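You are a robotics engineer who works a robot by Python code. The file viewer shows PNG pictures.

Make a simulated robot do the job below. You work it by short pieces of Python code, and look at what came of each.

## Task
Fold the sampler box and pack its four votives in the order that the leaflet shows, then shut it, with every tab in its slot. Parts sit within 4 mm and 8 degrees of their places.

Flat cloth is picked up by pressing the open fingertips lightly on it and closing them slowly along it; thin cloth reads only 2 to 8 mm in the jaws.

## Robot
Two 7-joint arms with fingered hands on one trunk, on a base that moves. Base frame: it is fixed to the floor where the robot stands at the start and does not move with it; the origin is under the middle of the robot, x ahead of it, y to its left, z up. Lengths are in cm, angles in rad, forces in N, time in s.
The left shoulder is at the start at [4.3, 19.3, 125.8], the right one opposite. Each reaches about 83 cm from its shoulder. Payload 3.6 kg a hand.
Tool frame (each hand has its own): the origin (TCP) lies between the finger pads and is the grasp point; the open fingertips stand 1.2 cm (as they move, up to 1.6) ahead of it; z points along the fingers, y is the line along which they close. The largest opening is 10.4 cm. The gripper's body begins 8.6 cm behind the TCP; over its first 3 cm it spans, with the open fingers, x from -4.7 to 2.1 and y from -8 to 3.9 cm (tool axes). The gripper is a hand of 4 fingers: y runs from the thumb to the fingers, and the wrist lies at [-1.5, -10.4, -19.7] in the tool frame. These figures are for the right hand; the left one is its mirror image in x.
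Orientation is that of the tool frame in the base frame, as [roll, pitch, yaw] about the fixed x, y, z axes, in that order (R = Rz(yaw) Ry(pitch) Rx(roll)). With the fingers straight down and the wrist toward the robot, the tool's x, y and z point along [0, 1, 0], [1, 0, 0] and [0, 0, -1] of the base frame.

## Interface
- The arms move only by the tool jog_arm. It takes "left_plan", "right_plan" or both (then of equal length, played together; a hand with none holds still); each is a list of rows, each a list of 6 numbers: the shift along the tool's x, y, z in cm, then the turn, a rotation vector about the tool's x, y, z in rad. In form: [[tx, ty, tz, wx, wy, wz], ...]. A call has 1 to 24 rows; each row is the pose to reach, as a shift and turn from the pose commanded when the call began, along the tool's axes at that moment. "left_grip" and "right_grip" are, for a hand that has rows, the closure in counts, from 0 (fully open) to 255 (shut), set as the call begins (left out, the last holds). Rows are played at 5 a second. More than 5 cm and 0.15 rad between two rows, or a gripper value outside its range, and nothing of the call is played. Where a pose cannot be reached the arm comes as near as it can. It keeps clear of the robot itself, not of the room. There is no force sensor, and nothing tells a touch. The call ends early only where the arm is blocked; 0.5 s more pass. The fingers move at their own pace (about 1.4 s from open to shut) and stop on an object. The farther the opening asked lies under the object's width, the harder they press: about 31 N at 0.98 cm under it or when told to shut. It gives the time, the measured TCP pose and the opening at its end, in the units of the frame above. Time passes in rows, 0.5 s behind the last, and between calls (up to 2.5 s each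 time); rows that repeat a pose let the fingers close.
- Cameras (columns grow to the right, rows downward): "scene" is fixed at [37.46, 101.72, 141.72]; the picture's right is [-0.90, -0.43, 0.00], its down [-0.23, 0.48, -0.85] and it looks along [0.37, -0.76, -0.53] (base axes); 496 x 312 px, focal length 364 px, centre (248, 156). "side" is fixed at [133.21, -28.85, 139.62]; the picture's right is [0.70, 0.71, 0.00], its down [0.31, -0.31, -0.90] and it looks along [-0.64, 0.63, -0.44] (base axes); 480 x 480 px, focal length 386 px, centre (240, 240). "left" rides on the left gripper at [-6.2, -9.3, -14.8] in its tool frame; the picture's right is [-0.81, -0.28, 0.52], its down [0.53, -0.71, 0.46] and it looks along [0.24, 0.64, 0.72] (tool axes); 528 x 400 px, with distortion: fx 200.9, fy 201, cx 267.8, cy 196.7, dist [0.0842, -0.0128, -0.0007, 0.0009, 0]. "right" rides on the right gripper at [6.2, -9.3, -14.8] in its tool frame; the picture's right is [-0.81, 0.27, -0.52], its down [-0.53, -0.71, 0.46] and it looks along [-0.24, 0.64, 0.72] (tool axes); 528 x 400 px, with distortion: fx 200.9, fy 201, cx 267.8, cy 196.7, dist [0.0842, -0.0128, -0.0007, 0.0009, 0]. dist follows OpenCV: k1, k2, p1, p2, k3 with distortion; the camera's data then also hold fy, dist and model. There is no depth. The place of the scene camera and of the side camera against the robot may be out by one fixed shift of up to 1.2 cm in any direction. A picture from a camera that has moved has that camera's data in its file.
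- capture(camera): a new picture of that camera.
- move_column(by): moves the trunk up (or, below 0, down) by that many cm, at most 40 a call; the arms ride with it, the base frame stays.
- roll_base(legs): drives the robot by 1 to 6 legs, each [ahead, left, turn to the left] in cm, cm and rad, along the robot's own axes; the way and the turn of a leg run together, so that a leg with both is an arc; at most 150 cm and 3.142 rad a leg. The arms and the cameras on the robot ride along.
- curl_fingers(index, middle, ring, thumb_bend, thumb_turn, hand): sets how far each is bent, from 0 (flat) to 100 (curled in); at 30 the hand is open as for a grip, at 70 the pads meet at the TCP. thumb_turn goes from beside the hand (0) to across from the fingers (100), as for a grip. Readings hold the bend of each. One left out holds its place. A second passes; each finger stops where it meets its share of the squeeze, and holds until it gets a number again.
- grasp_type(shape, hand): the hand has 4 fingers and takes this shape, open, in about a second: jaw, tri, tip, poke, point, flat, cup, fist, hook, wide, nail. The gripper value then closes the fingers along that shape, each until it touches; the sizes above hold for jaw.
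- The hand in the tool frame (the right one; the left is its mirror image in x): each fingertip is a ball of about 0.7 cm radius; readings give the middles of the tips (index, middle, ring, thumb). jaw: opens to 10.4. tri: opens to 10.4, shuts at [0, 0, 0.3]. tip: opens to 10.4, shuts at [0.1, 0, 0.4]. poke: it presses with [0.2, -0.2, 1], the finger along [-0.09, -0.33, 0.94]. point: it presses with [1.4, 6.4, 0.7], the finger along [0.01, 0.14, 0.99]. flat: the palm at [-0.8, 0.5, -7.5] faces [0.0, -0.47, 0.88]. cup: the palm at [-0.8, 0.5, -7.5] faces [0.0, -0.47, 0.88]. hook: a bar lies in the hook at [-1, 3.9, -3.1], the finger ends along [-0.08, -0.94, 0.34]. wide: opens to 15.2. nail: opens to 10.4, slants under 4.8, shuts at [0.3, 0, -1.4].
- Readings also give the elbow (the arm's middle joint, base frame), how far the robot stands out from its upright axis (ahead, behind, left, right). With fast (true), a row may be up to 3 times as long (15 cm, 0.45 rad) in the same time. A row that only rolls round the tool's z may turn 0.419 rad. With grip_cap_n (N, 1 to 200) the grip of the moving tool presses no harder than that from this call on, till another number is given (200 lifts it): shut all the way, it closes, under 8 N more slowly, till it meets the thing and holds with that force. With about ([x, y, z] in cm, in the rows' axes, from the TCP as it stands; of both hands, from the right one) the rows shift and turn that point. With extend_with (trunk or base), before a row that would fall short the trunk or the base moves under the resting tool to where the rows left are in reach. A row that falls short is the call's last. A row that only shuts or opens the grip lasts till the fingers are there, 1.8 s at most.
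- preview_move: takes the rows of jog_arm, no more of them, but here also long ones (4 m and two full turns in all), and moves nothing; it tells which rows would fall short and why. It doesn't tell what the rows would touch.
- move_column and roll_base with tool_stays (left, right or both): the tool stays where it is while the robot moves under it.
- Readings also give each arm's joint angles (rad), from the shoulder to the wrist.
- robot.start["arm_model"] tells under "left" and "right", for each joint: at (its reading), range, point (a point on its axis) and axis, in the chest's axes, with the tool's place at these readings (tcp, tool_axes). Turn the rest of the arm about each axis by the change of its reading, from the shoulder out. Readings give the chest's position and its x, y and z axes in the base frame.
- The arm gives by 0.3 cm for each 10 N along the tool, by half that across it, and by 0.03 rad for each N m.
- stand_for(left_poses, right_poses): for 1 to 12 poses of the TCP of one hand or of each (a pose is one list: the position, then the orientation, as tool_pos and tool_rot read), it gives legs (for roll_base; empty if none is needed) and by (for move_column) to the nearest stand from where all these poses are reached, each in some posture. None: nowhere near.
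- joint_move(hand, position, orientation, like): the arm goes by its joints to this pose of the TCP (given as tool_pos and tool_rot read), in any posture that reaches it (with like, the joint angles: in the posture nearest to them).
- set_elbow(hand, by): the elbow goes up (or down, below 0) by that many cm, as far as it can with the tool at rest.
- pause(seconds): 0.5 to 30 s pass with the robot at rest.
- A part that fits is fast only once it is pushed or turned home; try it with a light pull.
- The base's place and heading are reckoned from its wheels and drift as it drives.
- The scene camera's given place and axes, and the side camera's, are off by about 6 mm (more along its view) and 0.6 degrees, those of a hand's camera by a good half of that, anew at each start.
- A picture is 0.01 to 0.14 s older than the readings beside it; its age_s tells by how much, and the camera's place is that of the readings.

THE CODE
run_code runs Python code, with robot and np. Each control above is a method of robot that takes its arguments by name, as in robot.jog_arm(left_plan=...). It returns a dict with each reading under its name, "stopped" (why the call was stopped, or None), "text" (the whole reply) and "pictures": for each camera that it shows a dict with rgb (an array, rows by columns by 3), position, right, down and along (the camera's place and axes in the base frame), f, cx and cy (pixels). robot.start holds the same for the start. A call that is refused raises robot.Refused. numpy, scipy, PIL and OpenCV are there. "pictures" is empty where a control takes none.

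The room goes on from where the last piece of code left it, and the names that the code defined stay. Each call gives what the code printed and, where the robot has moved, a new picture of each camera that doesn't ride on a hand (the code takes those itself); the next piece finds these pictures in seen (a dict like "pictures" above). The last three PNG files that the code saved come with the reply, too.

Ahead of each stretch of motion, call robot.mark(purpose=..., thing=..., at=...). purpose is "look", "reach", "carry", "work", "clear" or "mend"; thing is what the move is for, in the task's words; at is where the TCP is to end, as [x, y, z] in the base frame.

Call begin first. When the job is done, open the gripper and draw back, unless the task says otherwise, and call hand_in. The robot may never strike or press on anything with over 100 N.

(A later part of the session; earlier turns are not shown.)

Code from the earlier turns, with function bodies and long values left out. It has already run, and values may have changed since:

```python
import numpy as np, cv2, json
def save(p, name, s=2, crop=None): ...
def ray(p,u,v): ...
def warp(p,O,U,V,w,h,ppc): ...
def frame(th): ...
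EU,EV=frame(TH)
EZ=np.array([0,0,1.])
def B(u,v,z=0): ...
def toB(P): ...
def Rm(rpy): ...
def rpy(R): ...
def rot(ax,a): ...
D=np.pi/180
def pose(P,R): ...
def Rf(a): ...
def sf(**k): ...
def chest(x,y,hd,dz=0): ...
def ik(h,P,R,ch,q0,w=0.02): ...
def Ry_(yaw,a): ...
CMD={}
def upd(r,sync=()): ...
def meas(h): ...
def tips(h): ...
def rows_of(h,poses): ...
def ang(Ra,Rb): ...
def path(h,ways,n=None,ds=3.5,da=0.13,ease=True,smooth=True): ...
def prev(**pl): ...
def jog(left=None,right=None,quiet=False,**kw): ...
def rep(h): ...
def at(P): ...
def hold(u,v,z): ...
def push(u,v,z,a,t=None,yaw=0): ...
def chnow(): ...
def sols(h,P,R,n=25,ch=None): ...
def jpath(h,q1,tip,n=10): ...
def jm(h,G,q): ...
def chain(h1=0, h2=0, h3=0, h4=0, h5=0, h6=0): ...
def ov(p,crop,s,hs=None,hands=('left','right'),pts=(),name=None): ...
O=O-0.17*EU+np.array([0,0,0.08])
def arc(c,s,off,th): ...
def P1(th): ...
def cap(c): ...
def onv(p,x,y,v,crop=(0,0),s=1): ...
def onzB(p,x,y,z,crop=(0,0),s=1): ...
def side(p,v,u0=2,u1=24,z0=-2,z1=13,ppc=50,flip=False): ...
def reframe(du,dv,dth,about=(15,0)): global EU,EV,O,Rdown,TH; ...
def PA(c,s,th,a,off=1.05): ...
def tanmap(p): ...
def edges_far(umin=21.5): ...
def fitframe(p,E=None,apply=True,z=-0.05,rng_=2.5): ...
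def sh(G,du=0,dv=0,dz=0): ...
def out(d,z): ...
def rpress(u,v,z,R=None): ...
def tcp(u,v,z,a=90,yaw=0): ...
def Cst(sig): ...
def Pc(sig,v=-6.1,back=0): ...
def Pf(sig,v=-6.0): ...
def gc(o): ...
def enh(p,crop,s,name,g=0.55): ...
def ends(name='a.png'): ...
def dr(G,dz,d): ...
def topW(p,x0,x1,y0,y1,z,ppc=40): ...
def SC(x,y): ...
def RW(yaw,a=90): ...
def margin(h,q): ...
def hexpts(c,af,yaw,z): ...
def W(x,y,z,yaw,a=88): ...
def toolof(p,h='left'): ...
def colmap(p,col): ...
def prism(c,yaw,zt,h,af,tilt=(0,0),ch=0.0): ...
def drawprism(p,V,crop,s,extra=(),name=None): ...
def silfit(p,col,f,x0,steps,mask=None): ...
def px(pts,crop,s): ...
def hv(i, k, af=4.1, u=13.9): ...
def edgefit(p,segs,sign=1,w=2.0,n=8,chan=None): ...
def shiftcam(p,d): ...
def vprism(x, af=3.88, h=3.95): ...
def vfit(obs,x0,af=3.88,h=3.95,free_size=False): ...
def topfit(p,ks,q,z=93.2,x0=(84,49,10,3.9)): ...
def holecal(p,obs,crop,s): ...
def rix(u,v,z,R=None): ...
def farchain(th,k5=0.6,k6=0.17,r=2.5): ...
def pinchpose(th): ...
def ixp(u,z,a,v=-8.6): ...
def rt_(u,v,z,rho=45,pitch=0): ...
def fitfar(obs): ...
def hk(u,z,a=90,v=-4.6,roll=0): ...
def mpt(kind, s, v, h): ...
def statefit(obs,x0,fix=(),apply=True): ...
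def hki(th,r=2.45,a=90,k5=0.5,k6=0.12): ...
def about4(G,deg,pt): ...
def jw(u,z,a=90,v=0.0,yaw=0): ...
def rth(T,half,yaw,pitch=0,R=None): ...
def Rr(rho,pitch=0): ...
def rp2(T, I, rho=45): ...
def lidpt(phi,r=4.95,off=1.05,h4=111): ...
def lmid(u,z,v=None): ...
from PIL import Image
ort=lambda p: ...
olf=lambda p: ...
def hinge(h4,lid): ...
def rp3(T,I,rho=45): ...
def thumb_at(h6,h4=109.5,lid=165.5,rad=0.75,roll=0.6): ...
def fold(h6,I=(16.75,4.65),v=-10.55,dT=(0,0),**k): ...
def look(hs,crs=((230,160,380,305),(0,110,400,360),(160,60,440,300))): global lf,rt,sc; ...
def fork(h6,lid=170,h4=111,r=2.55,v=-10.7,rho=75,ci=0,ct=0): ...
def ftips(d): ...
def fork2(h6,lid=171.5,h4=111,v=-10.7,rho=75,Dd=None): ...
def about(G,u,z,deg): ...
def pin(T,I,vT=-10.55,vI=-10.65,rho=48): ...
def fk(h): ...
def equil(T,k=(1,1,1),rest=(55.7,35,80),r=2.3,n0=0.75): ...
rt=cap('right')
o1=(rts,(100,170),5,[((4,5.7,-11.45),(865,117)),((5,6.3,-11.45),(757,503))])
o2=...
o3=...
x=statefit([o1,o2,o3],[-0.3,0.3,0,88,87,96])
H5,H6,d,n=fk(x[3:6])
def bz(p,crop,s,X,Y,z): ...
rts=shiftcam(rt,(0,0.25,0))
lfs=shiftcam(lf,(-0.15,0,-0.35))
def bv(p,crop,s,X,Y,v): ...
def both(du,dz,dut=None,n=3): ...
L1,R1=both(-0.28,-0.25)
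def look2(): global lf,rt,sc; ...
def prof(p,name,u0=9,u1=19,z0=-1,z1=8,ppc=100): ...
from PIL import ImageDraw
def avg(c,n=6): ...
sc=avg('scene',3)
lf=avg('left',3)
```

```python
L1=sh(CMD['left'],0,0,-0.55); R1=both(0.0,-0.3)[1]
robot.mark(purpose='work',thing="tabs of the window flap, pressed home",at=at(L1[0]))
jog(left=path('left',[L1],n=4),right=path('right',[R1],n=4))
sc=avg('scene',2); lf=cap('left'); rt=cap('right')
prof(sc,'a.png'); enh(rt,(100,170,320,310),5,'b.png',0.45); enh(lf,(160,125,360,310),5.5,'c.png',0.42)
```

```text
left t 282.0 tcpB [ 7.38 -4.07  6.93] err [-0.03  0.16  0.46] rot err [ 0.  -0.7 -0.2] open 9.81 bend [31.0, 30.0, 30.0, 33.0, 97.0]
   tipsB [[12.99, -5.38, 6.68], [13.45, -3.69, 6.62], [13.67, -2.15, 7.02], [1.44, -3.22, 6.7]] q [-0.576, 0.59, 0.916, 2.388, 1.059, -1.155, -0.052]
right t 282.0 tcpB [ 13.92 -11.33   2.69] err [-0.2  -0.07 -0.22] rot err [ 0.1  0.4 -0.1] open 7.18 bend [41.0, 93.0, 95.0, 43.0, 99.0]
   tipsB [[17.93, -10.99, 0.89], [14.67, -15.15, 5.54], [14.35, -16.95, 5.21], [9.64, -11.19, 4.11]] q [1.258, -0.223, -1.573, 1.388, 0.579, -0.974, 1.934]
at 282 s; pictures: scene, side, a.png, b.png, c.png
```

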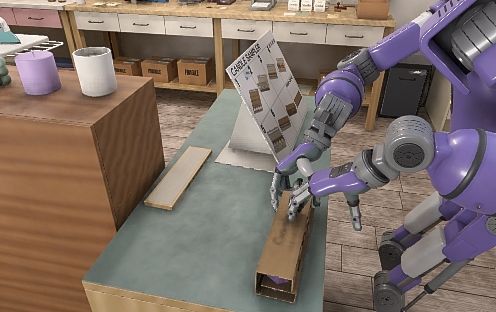

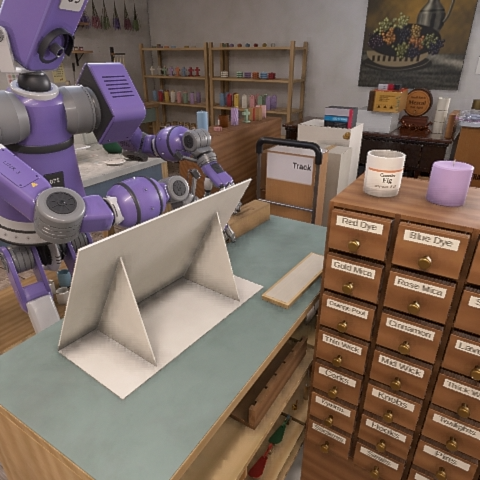

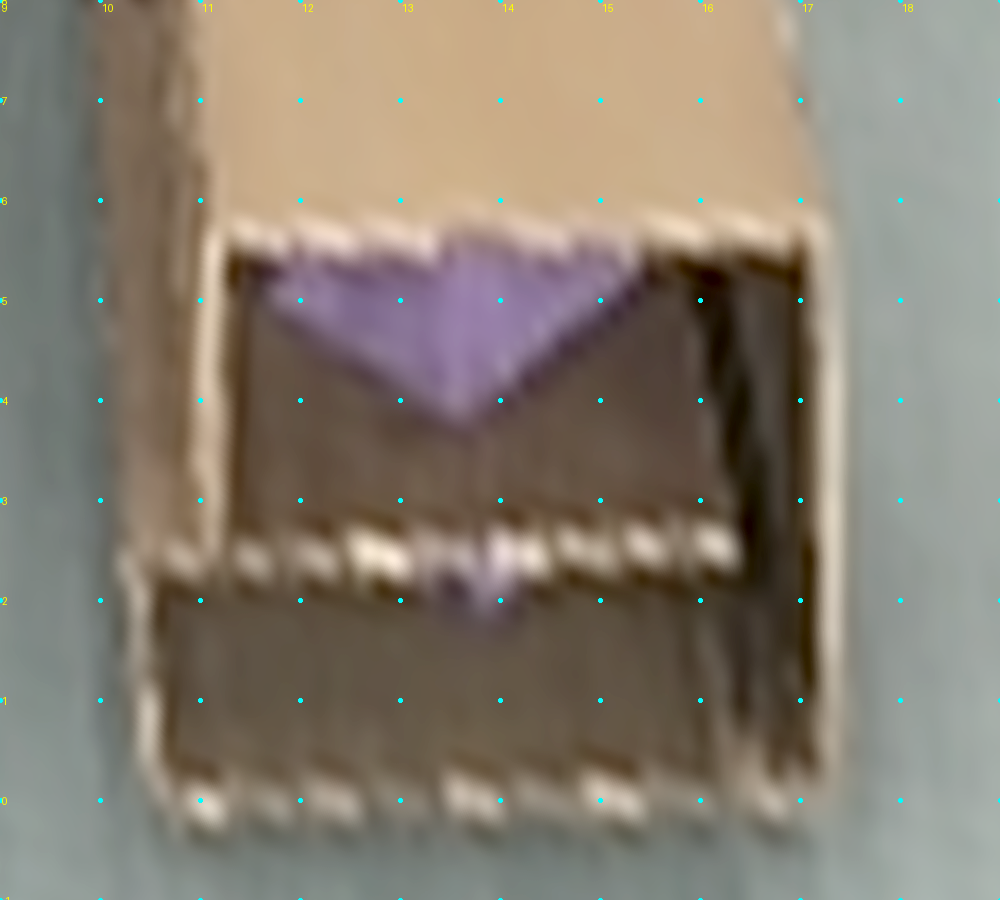

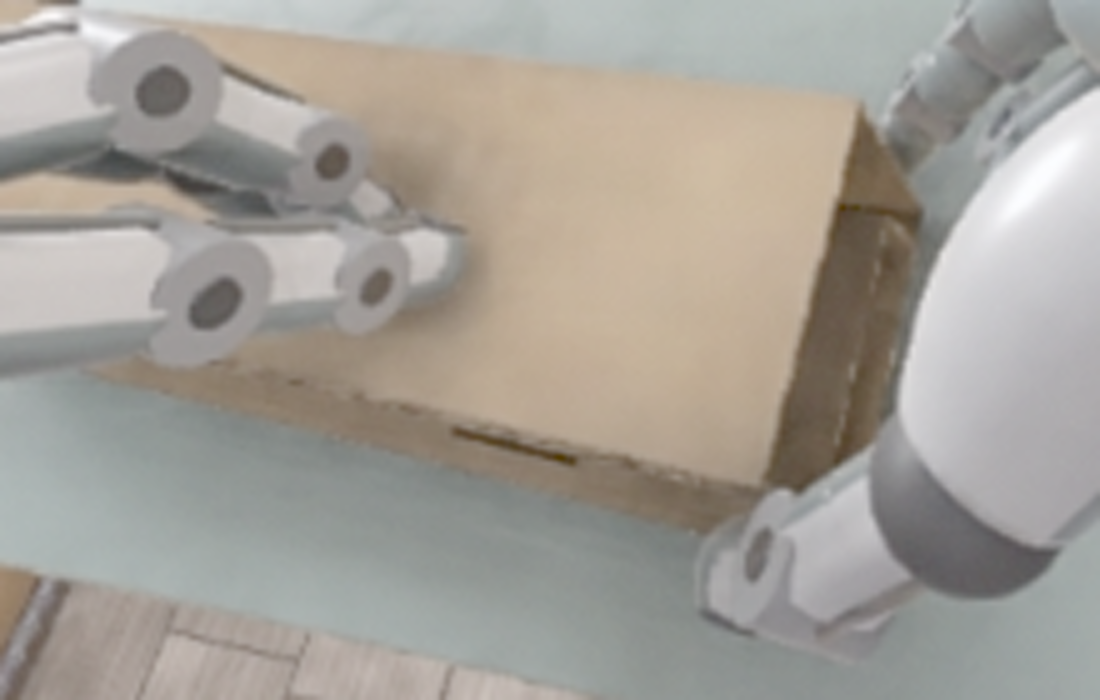

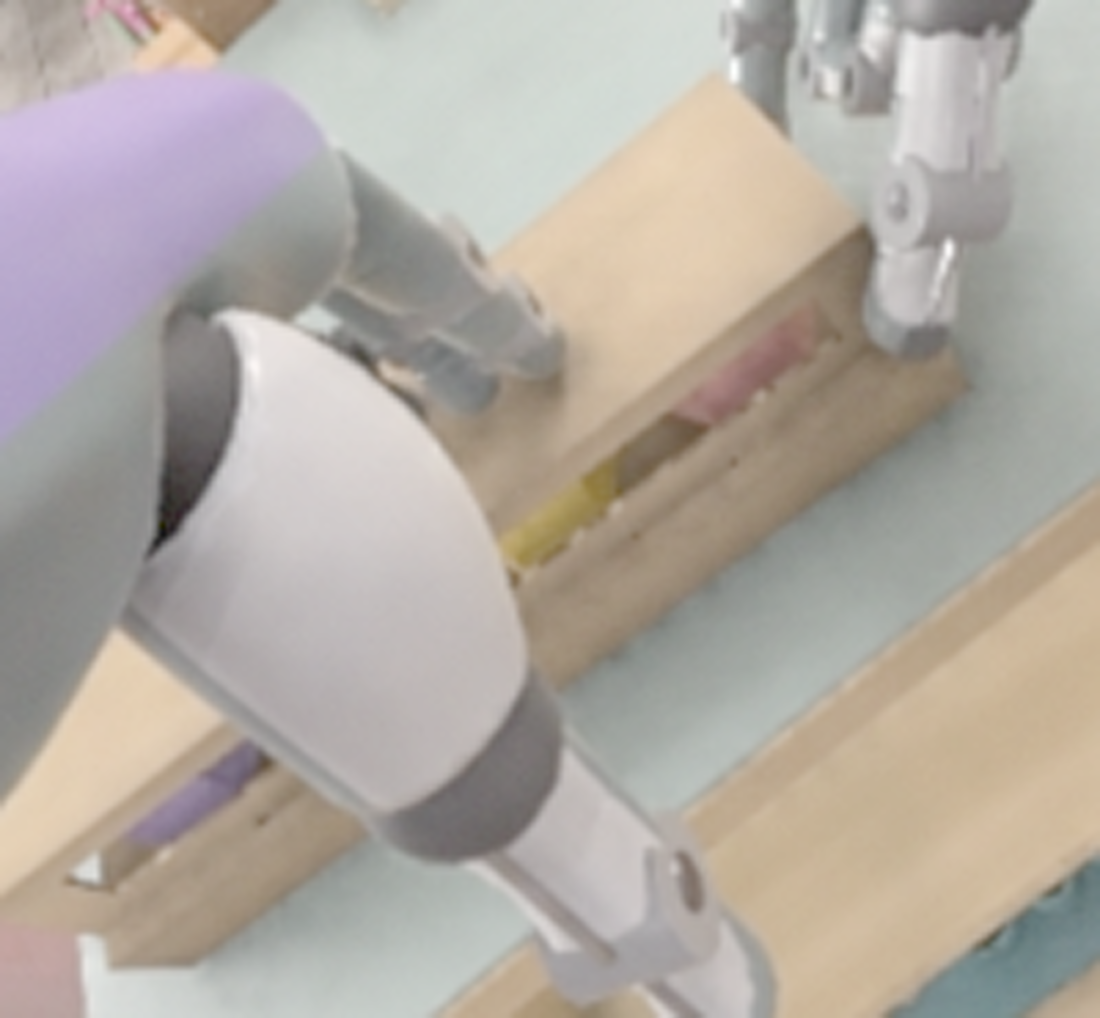

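```python
L0=CMD['left']; Lp=sh(L0,0,0,-0.28)
robot.mark(purpose='work',thing="tabs of the window flap, pressed home",at=at(Lp[0]))
jog(left=path('left',[Lp],n=2))
R0=CMD['right']; Ra=sh(R0,0,-0.6,0.35); Rb=about(sh(R0,-0.8,-3.6,2.2),13,5,12)
robot.mark(purpose='clear',thing="sampler box",at=at(Rb[0]))
jog(right=[R0]+path('right',[Ra,Rb],n=5),right_grip=30)
Lu=sh(L0,0,0,0.75)
robot.mark(purpose='clear',thing="lid of the sampler box",at=at(Lu[0]))
jog(left=path('left',[Lu],n=4))
sc=avg('scene',2); lf=cap('left'); rt=cap('right')
prof(sc,'a.png'); enh(rt,(60,170,300,320),4.5,'b.png',0.45); enh(lf,(160,125,360,310),5.5,'c.png',0.42)
```

```text
left t 282.9 tcpB [ 7.41 -4.05  6.72] err [0.   0.19 0.53] rot err [ 0.1 -1.4 -0.1] open 9.81 bend [33.0, 30.0, 30.0, 33.0, 97.0]
   tipsB [[12.7, -5.33, 6.47], [13.48, -3.64, 6.49], [13.7, -2.11, 6.89], [1.48, -3.21, 6.42]] q [-0.576, 0.579, 0.911, 2.388, 1.052, -1.141, -0.059]
right t 285.0 tcpB [ 13.02 -14.98   5.2 ] err [-0.27 -0.12  0.02] rot err [-0.1  0.4 -0.1] open 8.8 bend [35.0, 93.0, 95.0, 37.0, 98.0]
   tipsB [[18.21, -14.63, 4.14], [13.16, -18.79, 8.16], [12.92, -20.59, 7.77], [7.72, -14.95, 5.77]] q [1.267, -0.094, -1.618, 1.679, 0.312, -1.093, 2.058]
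left t 286.2 tcpB [ 7.42 -3.95  7.31] err [0.01 0.29 0.09] rot err [-0.  -0.3 -0.3] open 10.31 bend [33.0, 30.0, 30.0, 30.0, 97.0]
   tipsB [[12.7, -5.25, 6.97], [13.49, -3.57, 6.96], [13.72, -2.03, 7.35], [1.48, -3.09, 7.12]] q [-0.574, 0.606, 0.932, 2.393, 1.072, -1.176, -0.037]
at 286 s; pictures: scene, side, a.png, b.png, c.png
```

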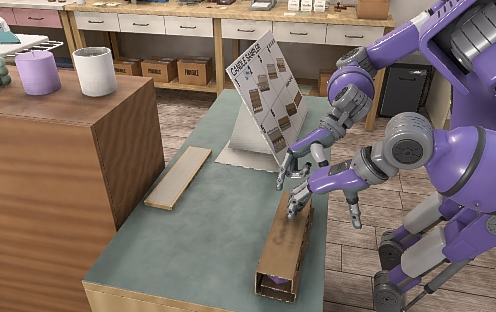

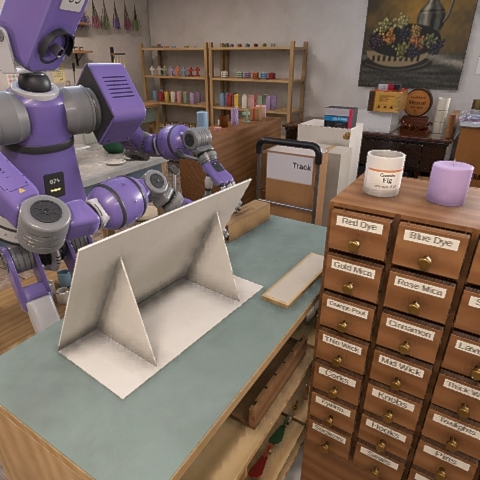

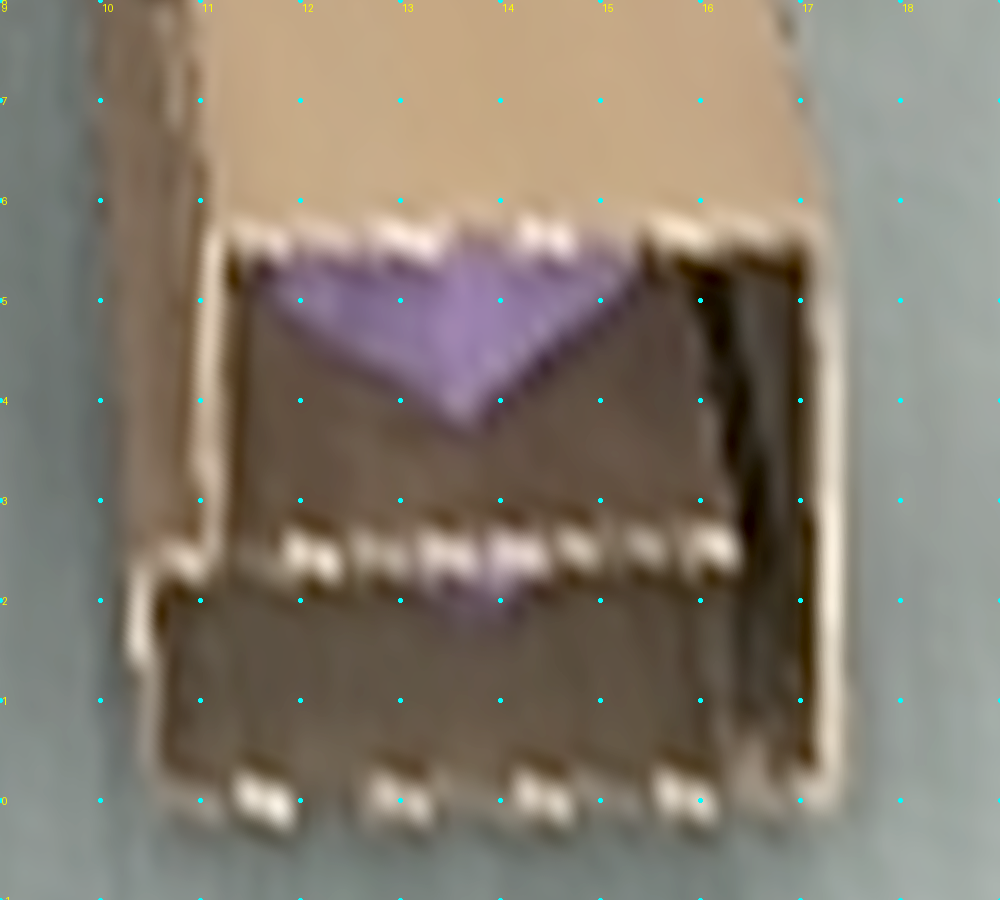

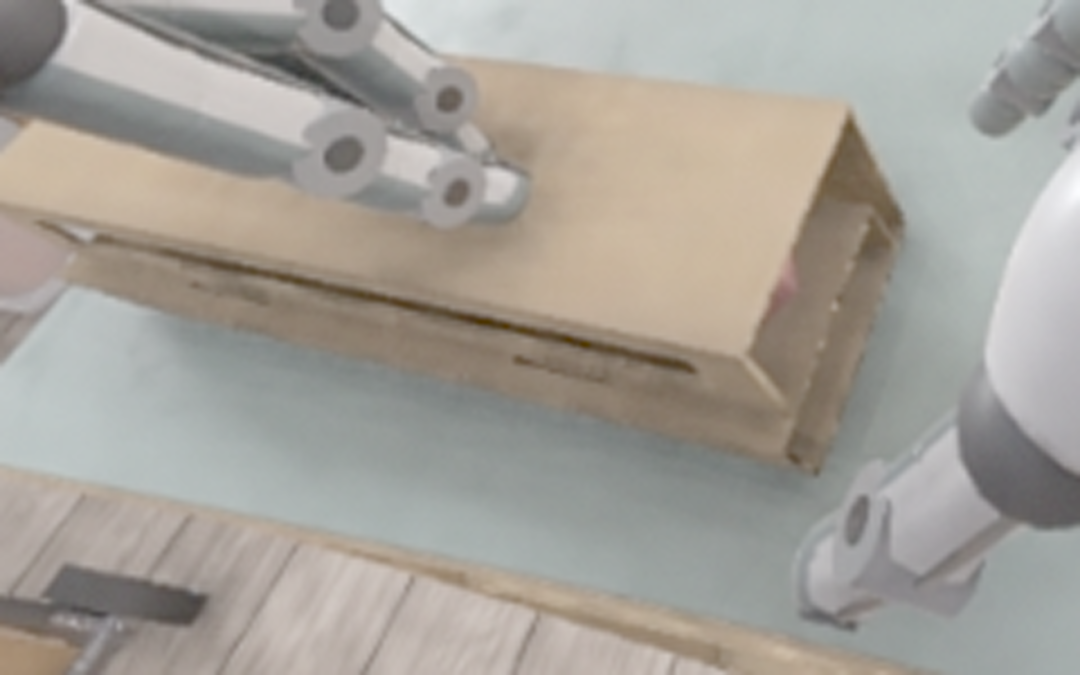

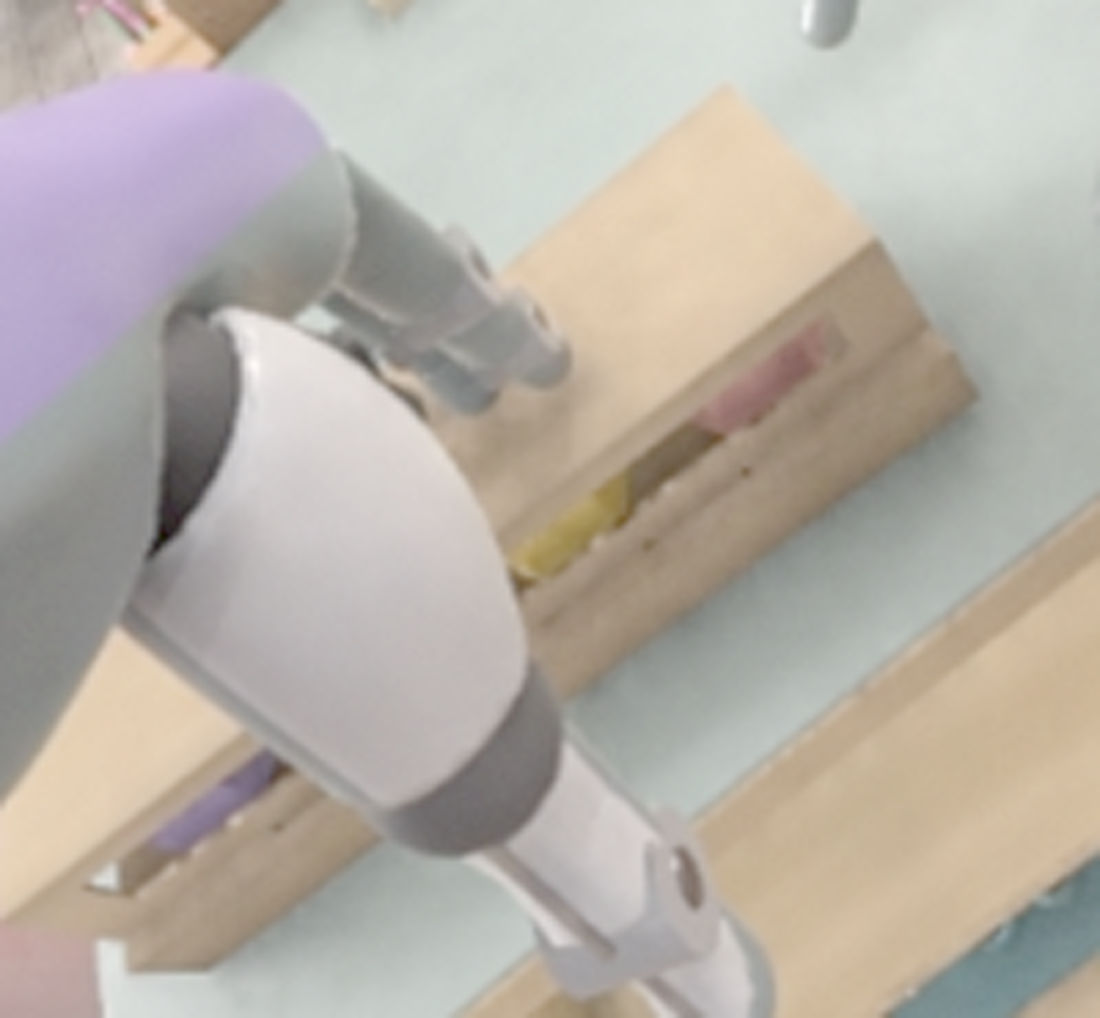

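```python
rt=avg('right',3); sc=avg('scene',4)
def profR(p,name,u0=9,u1=19,z0=-1,z1=8,ppc=100,v=-11.45,g=0.6):
    a=warp(p,B(u0,v,z1),EU,-EZ,u1-u0,z1-z0,ppc).astype(float)/255; a=((a-a.min())/(a.max()-a.min()))**g*255
    im=Image.fromarray(a.astype(np.uint8)); d=ImageDraw.Draw(im)
    for u in range(u0,u1+1):
        d.text(((u-u0)*ppc+2,2),str(u),fill=(255,255,0))
        for z in range(z0,z1+1):
            x,y=(u-u0)*ppc,(z1-z)*ppc; d.ellipse([x-2,y-2,x+2,y+2],fill=(0,255,255))
    for z in range(z0,z1+1): d.text((2,(z1-z)*ppc-5),str(z),fill=(255,255,0))
    im.save(name)
profR(shiftcam(rt,(0,0.25,0)),'a.png')
enh(rt,(210,185,275,285),10,'b.png',0.5)
enh(sc,(248,262,305,308),18,'c.png',0.6)
```

```text
at 286 s; pictures: a.png, b.png, c.png
```

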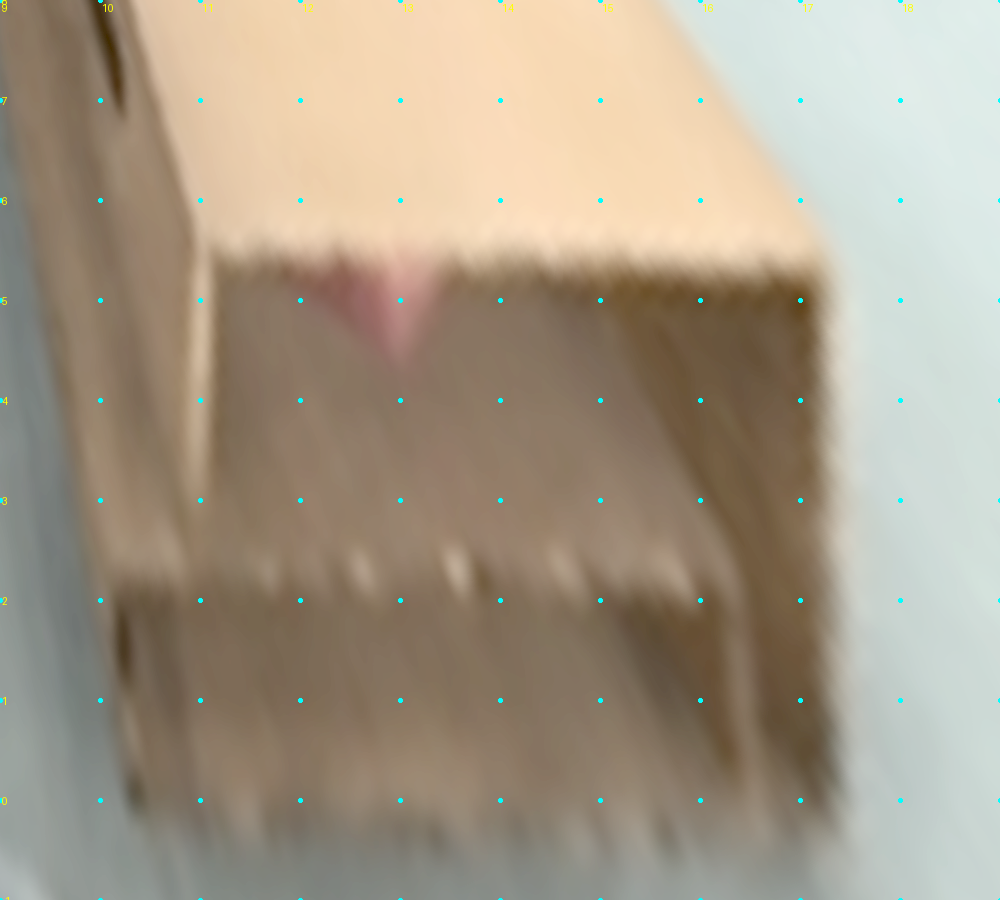

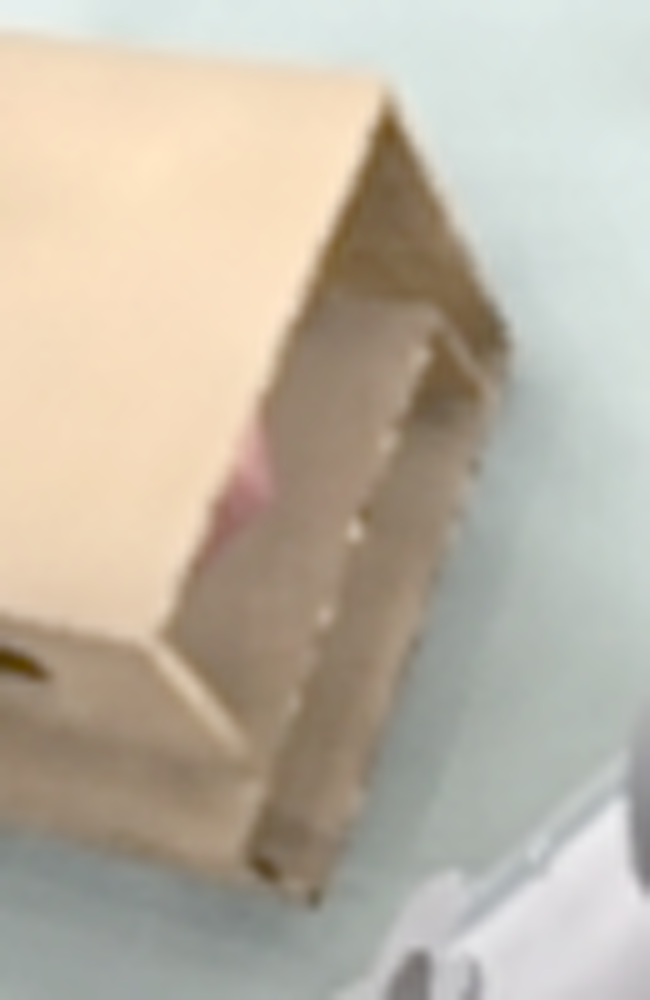

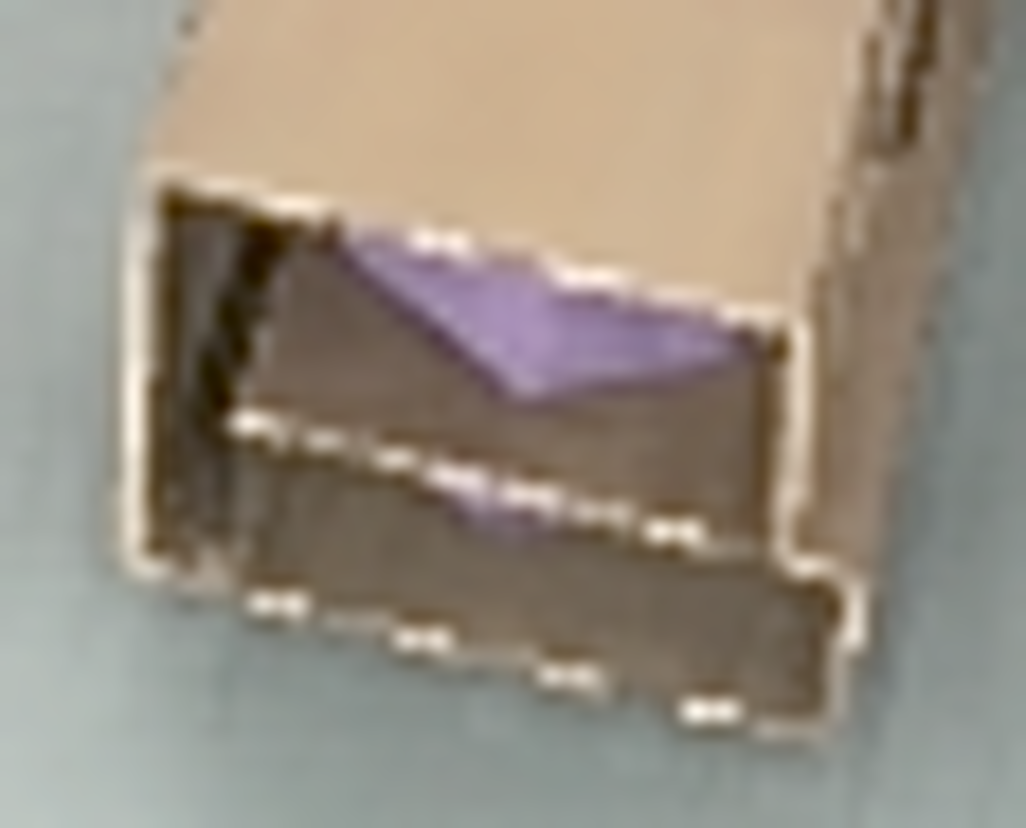

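```python
Lr=sh(CMD['left'],0.5,3.0,12.0); Rr_=about(sh(CMD['right'],-5.0,-4.0,10.0),8,15,10)
pl=path('left',[Lr],n=8); pr=path('right',[Rr_],n=8)
r=prev(left=pl,right=pr)
if 'every row is in reach' in r['text']:
    robot.mark(purpose='clear',thing="sampler box",at=at(Lr[0]))
    jog(left=pl,right=pr,right_grip=0,left_grip=0)
    sc=avg('scene',2); lf=cap('left'); rt=cap('right')
    enh(sc,(235,175,335,310),7,'a.png',0.65); save(rt,'b.png',2); save(lf,'c.png',2)
```

```text
every row is in reach
left fingertips at the last pose, as now bent (base frame): [[52.2, 50.0, 107.0], [52.6, 51.7, 107.0], [52.6, 53.3, 107.4], [40.8, 50.0, 107.2]]
right fingertips at the last pose, as now bent (base frame): [[55.3, 34.1, 103.1], [50.4, 29.1, 106.1], [50.4, 27.2, 105.6], [44.9, 32.0, 102.8]]
left t 288.2 tcpB [ 7.69 -1.23 19.43] err [-0.22 -0.    0.21] rot err [-0.  -0.3 -0.3] open 10.31 bend [33.0, 30.0, 30.0, 30.0, 97.0]
   tipsB [[12.97, -2.54, 19.09], [13.76, -0.86, 19.08], [13.99, 0.68, 19.47], [1.88, -0.47, 19.24]] q [-0.562, 0.796, 1.356, 2.377, 1.417, -1.459, 0.04]
right t 288.2 tcpB [  8.02 -18.8   15.18] err [-0.24  0.06 -0.05] rot err [-0.1 -0.  -0.1] open 9.69 bend [31.0, 93.0, 95.0, 32.0, 97.0]
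   tipsB [[13.81, -18.48, 15.16], [7.62, -22.61, 18.11], [7.45, -24.41, 17.69], [2.18, -18.87, 14.87]] q [1.37, -0.045, -1.595, 2.119, 0.218, -1.47, 2.124]
at 289 s; pictures: scene, side, a.png, b.png, c.png
```

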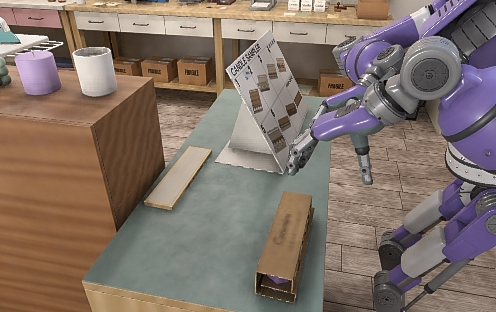

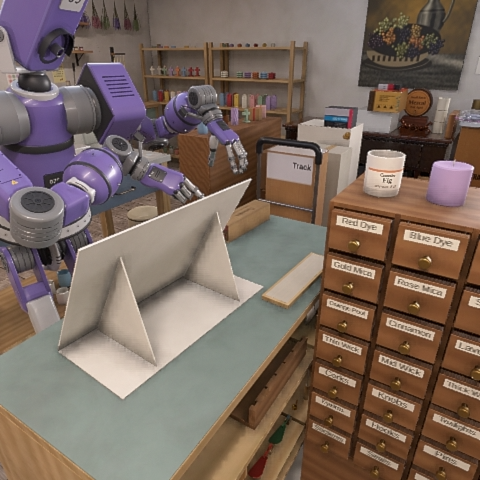

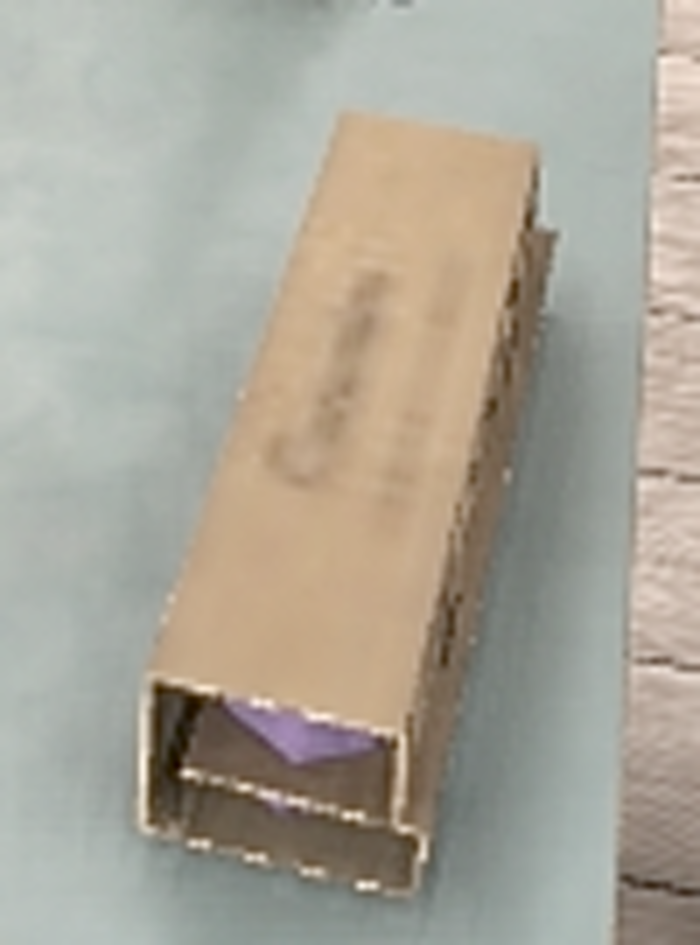

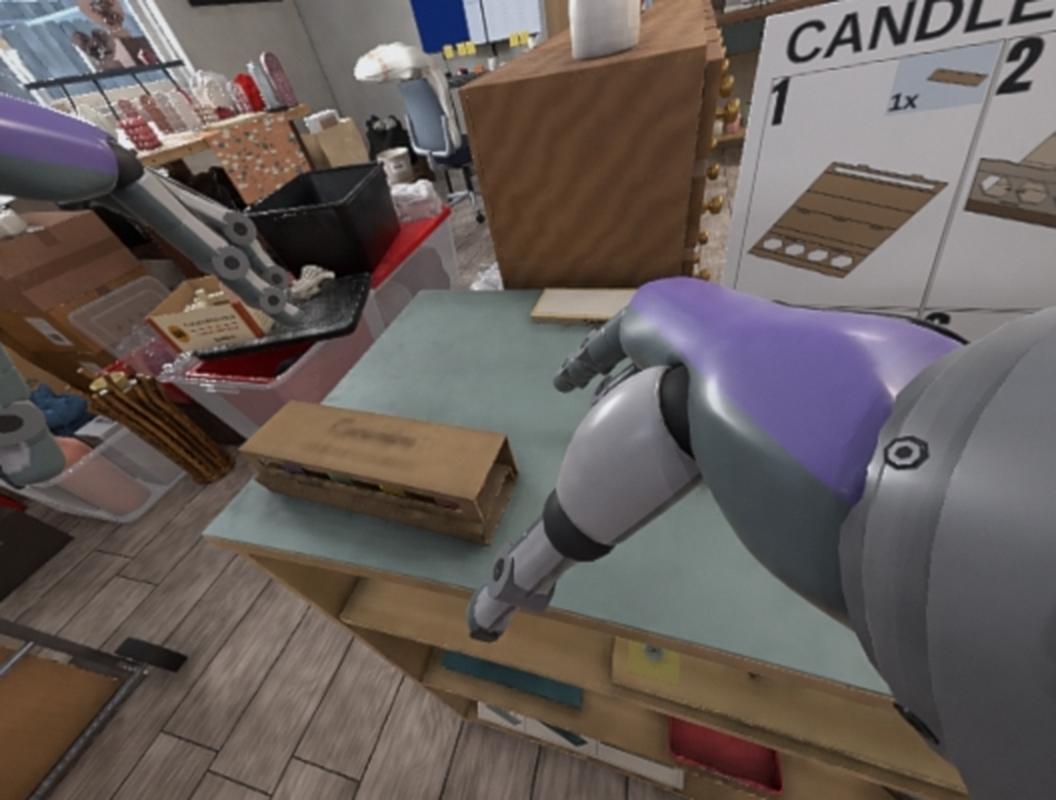

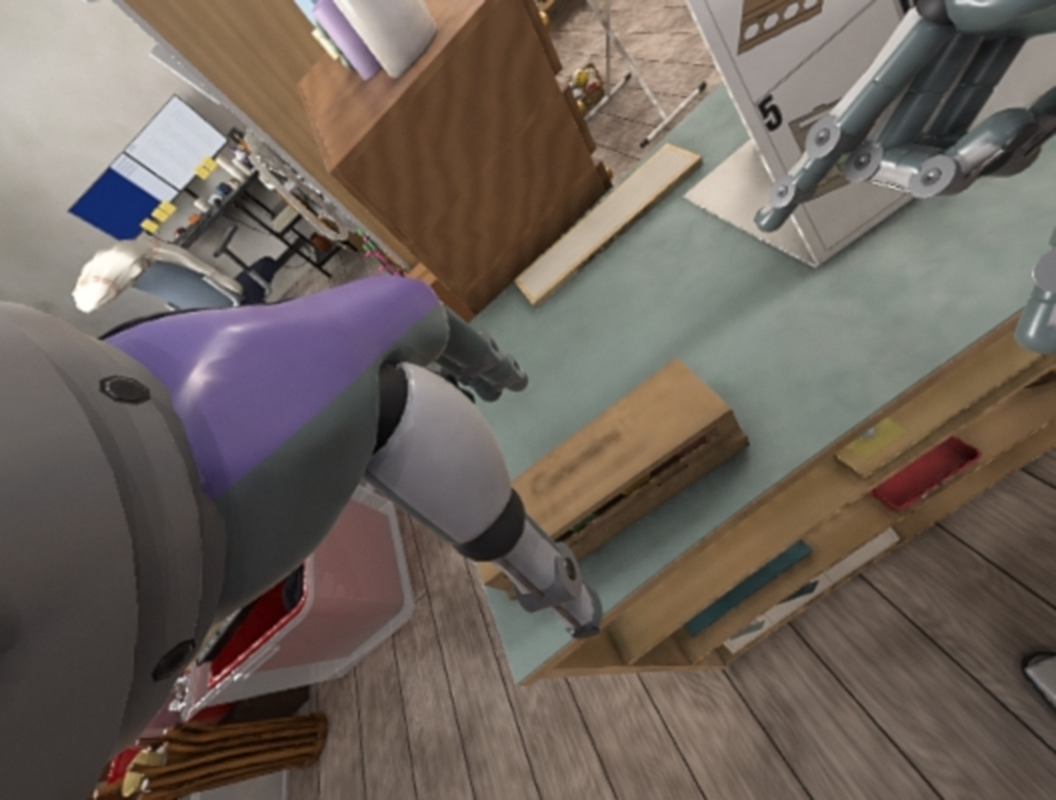

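```python
sc=avg('scene',4); rt=avg('right',3)
prof(sc,'a.png'); enh(rt,(110,190,275,280),7,'b.png',0.5)
enh(sc,(220,25,315,178),7,'c.png',0.9)
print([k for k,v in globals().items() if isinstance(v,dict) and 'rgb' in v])
import glob; print(sorted(glob.glob('*.png')))
```

```text
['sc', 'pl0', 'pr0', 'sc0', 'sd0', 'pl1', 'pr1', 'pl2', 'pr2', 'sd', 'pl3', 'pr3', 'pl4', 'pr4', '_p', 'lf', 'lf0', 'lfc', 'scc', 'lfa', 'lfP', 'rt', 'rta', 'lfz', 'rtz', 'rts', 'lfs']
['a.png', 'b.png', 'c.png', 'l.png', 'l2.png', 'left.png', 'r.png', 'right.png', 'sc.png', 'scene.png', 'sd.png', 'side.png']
at 291 s; pictures: a.png, b.png, c.png
```

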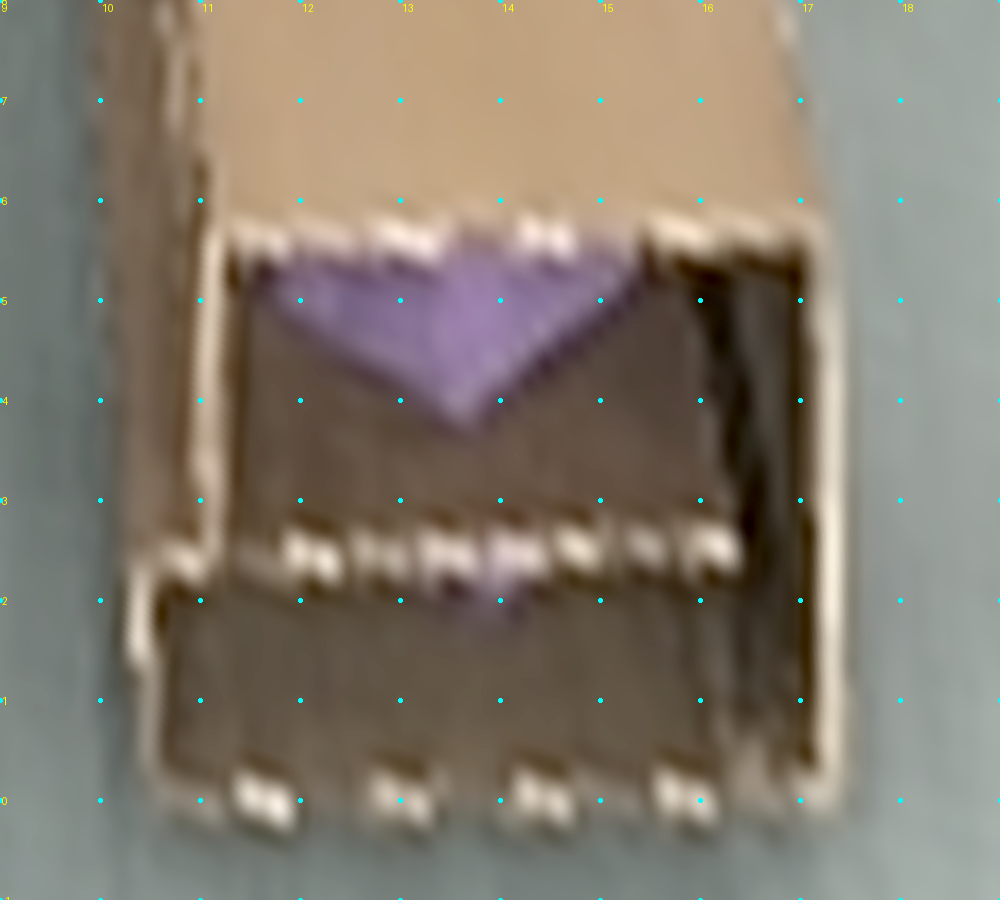

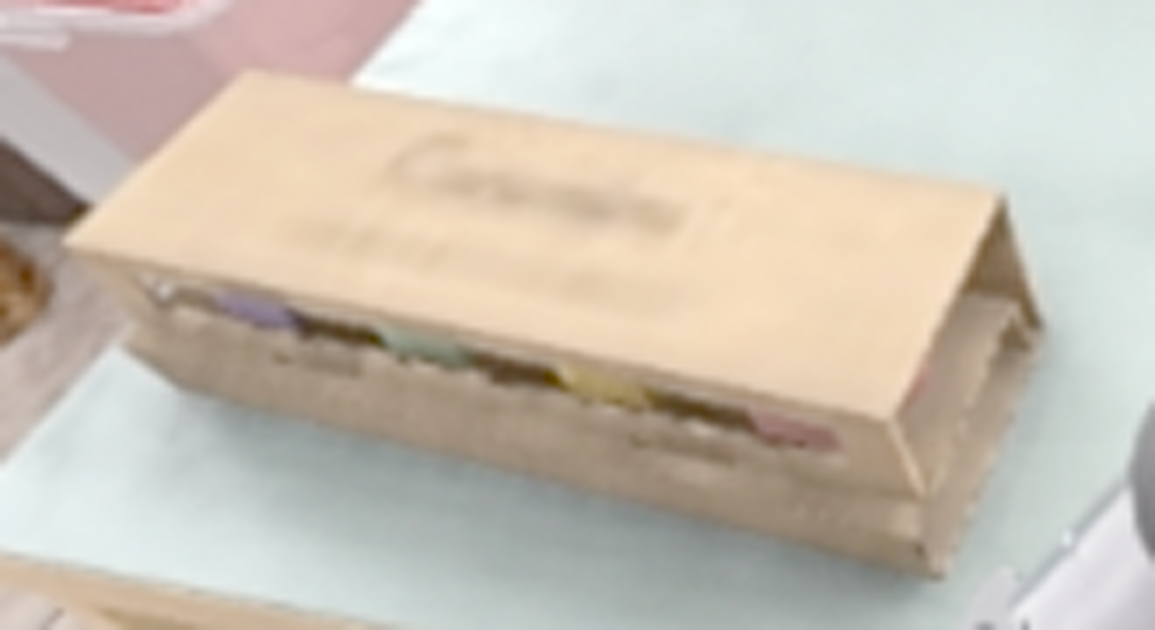

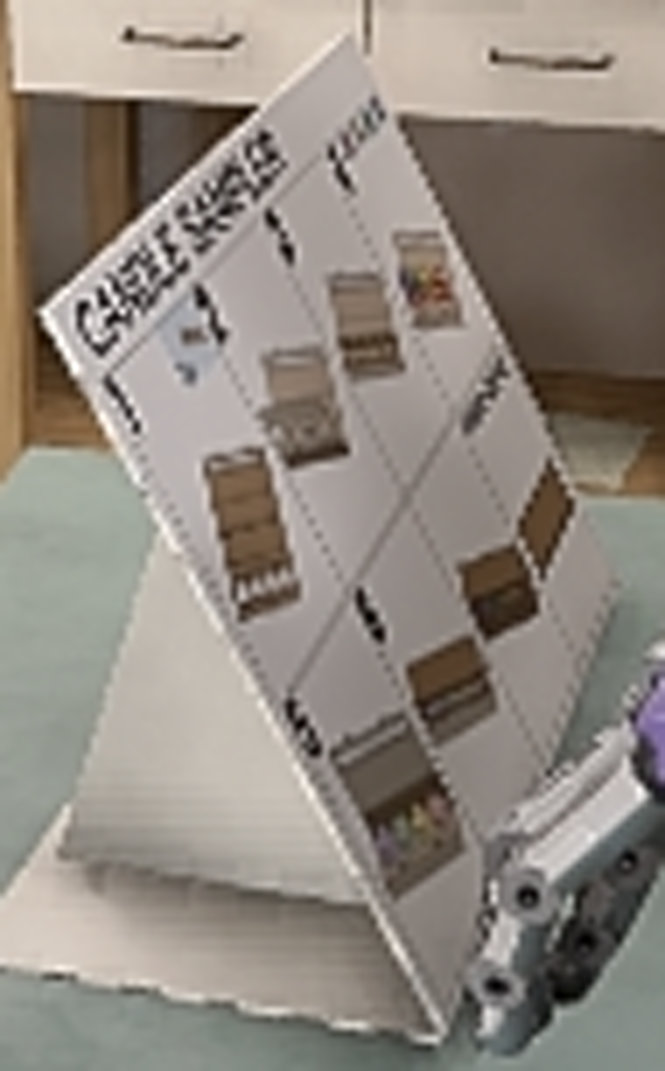

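Request:
hand_in()

```text
Handed in.
```

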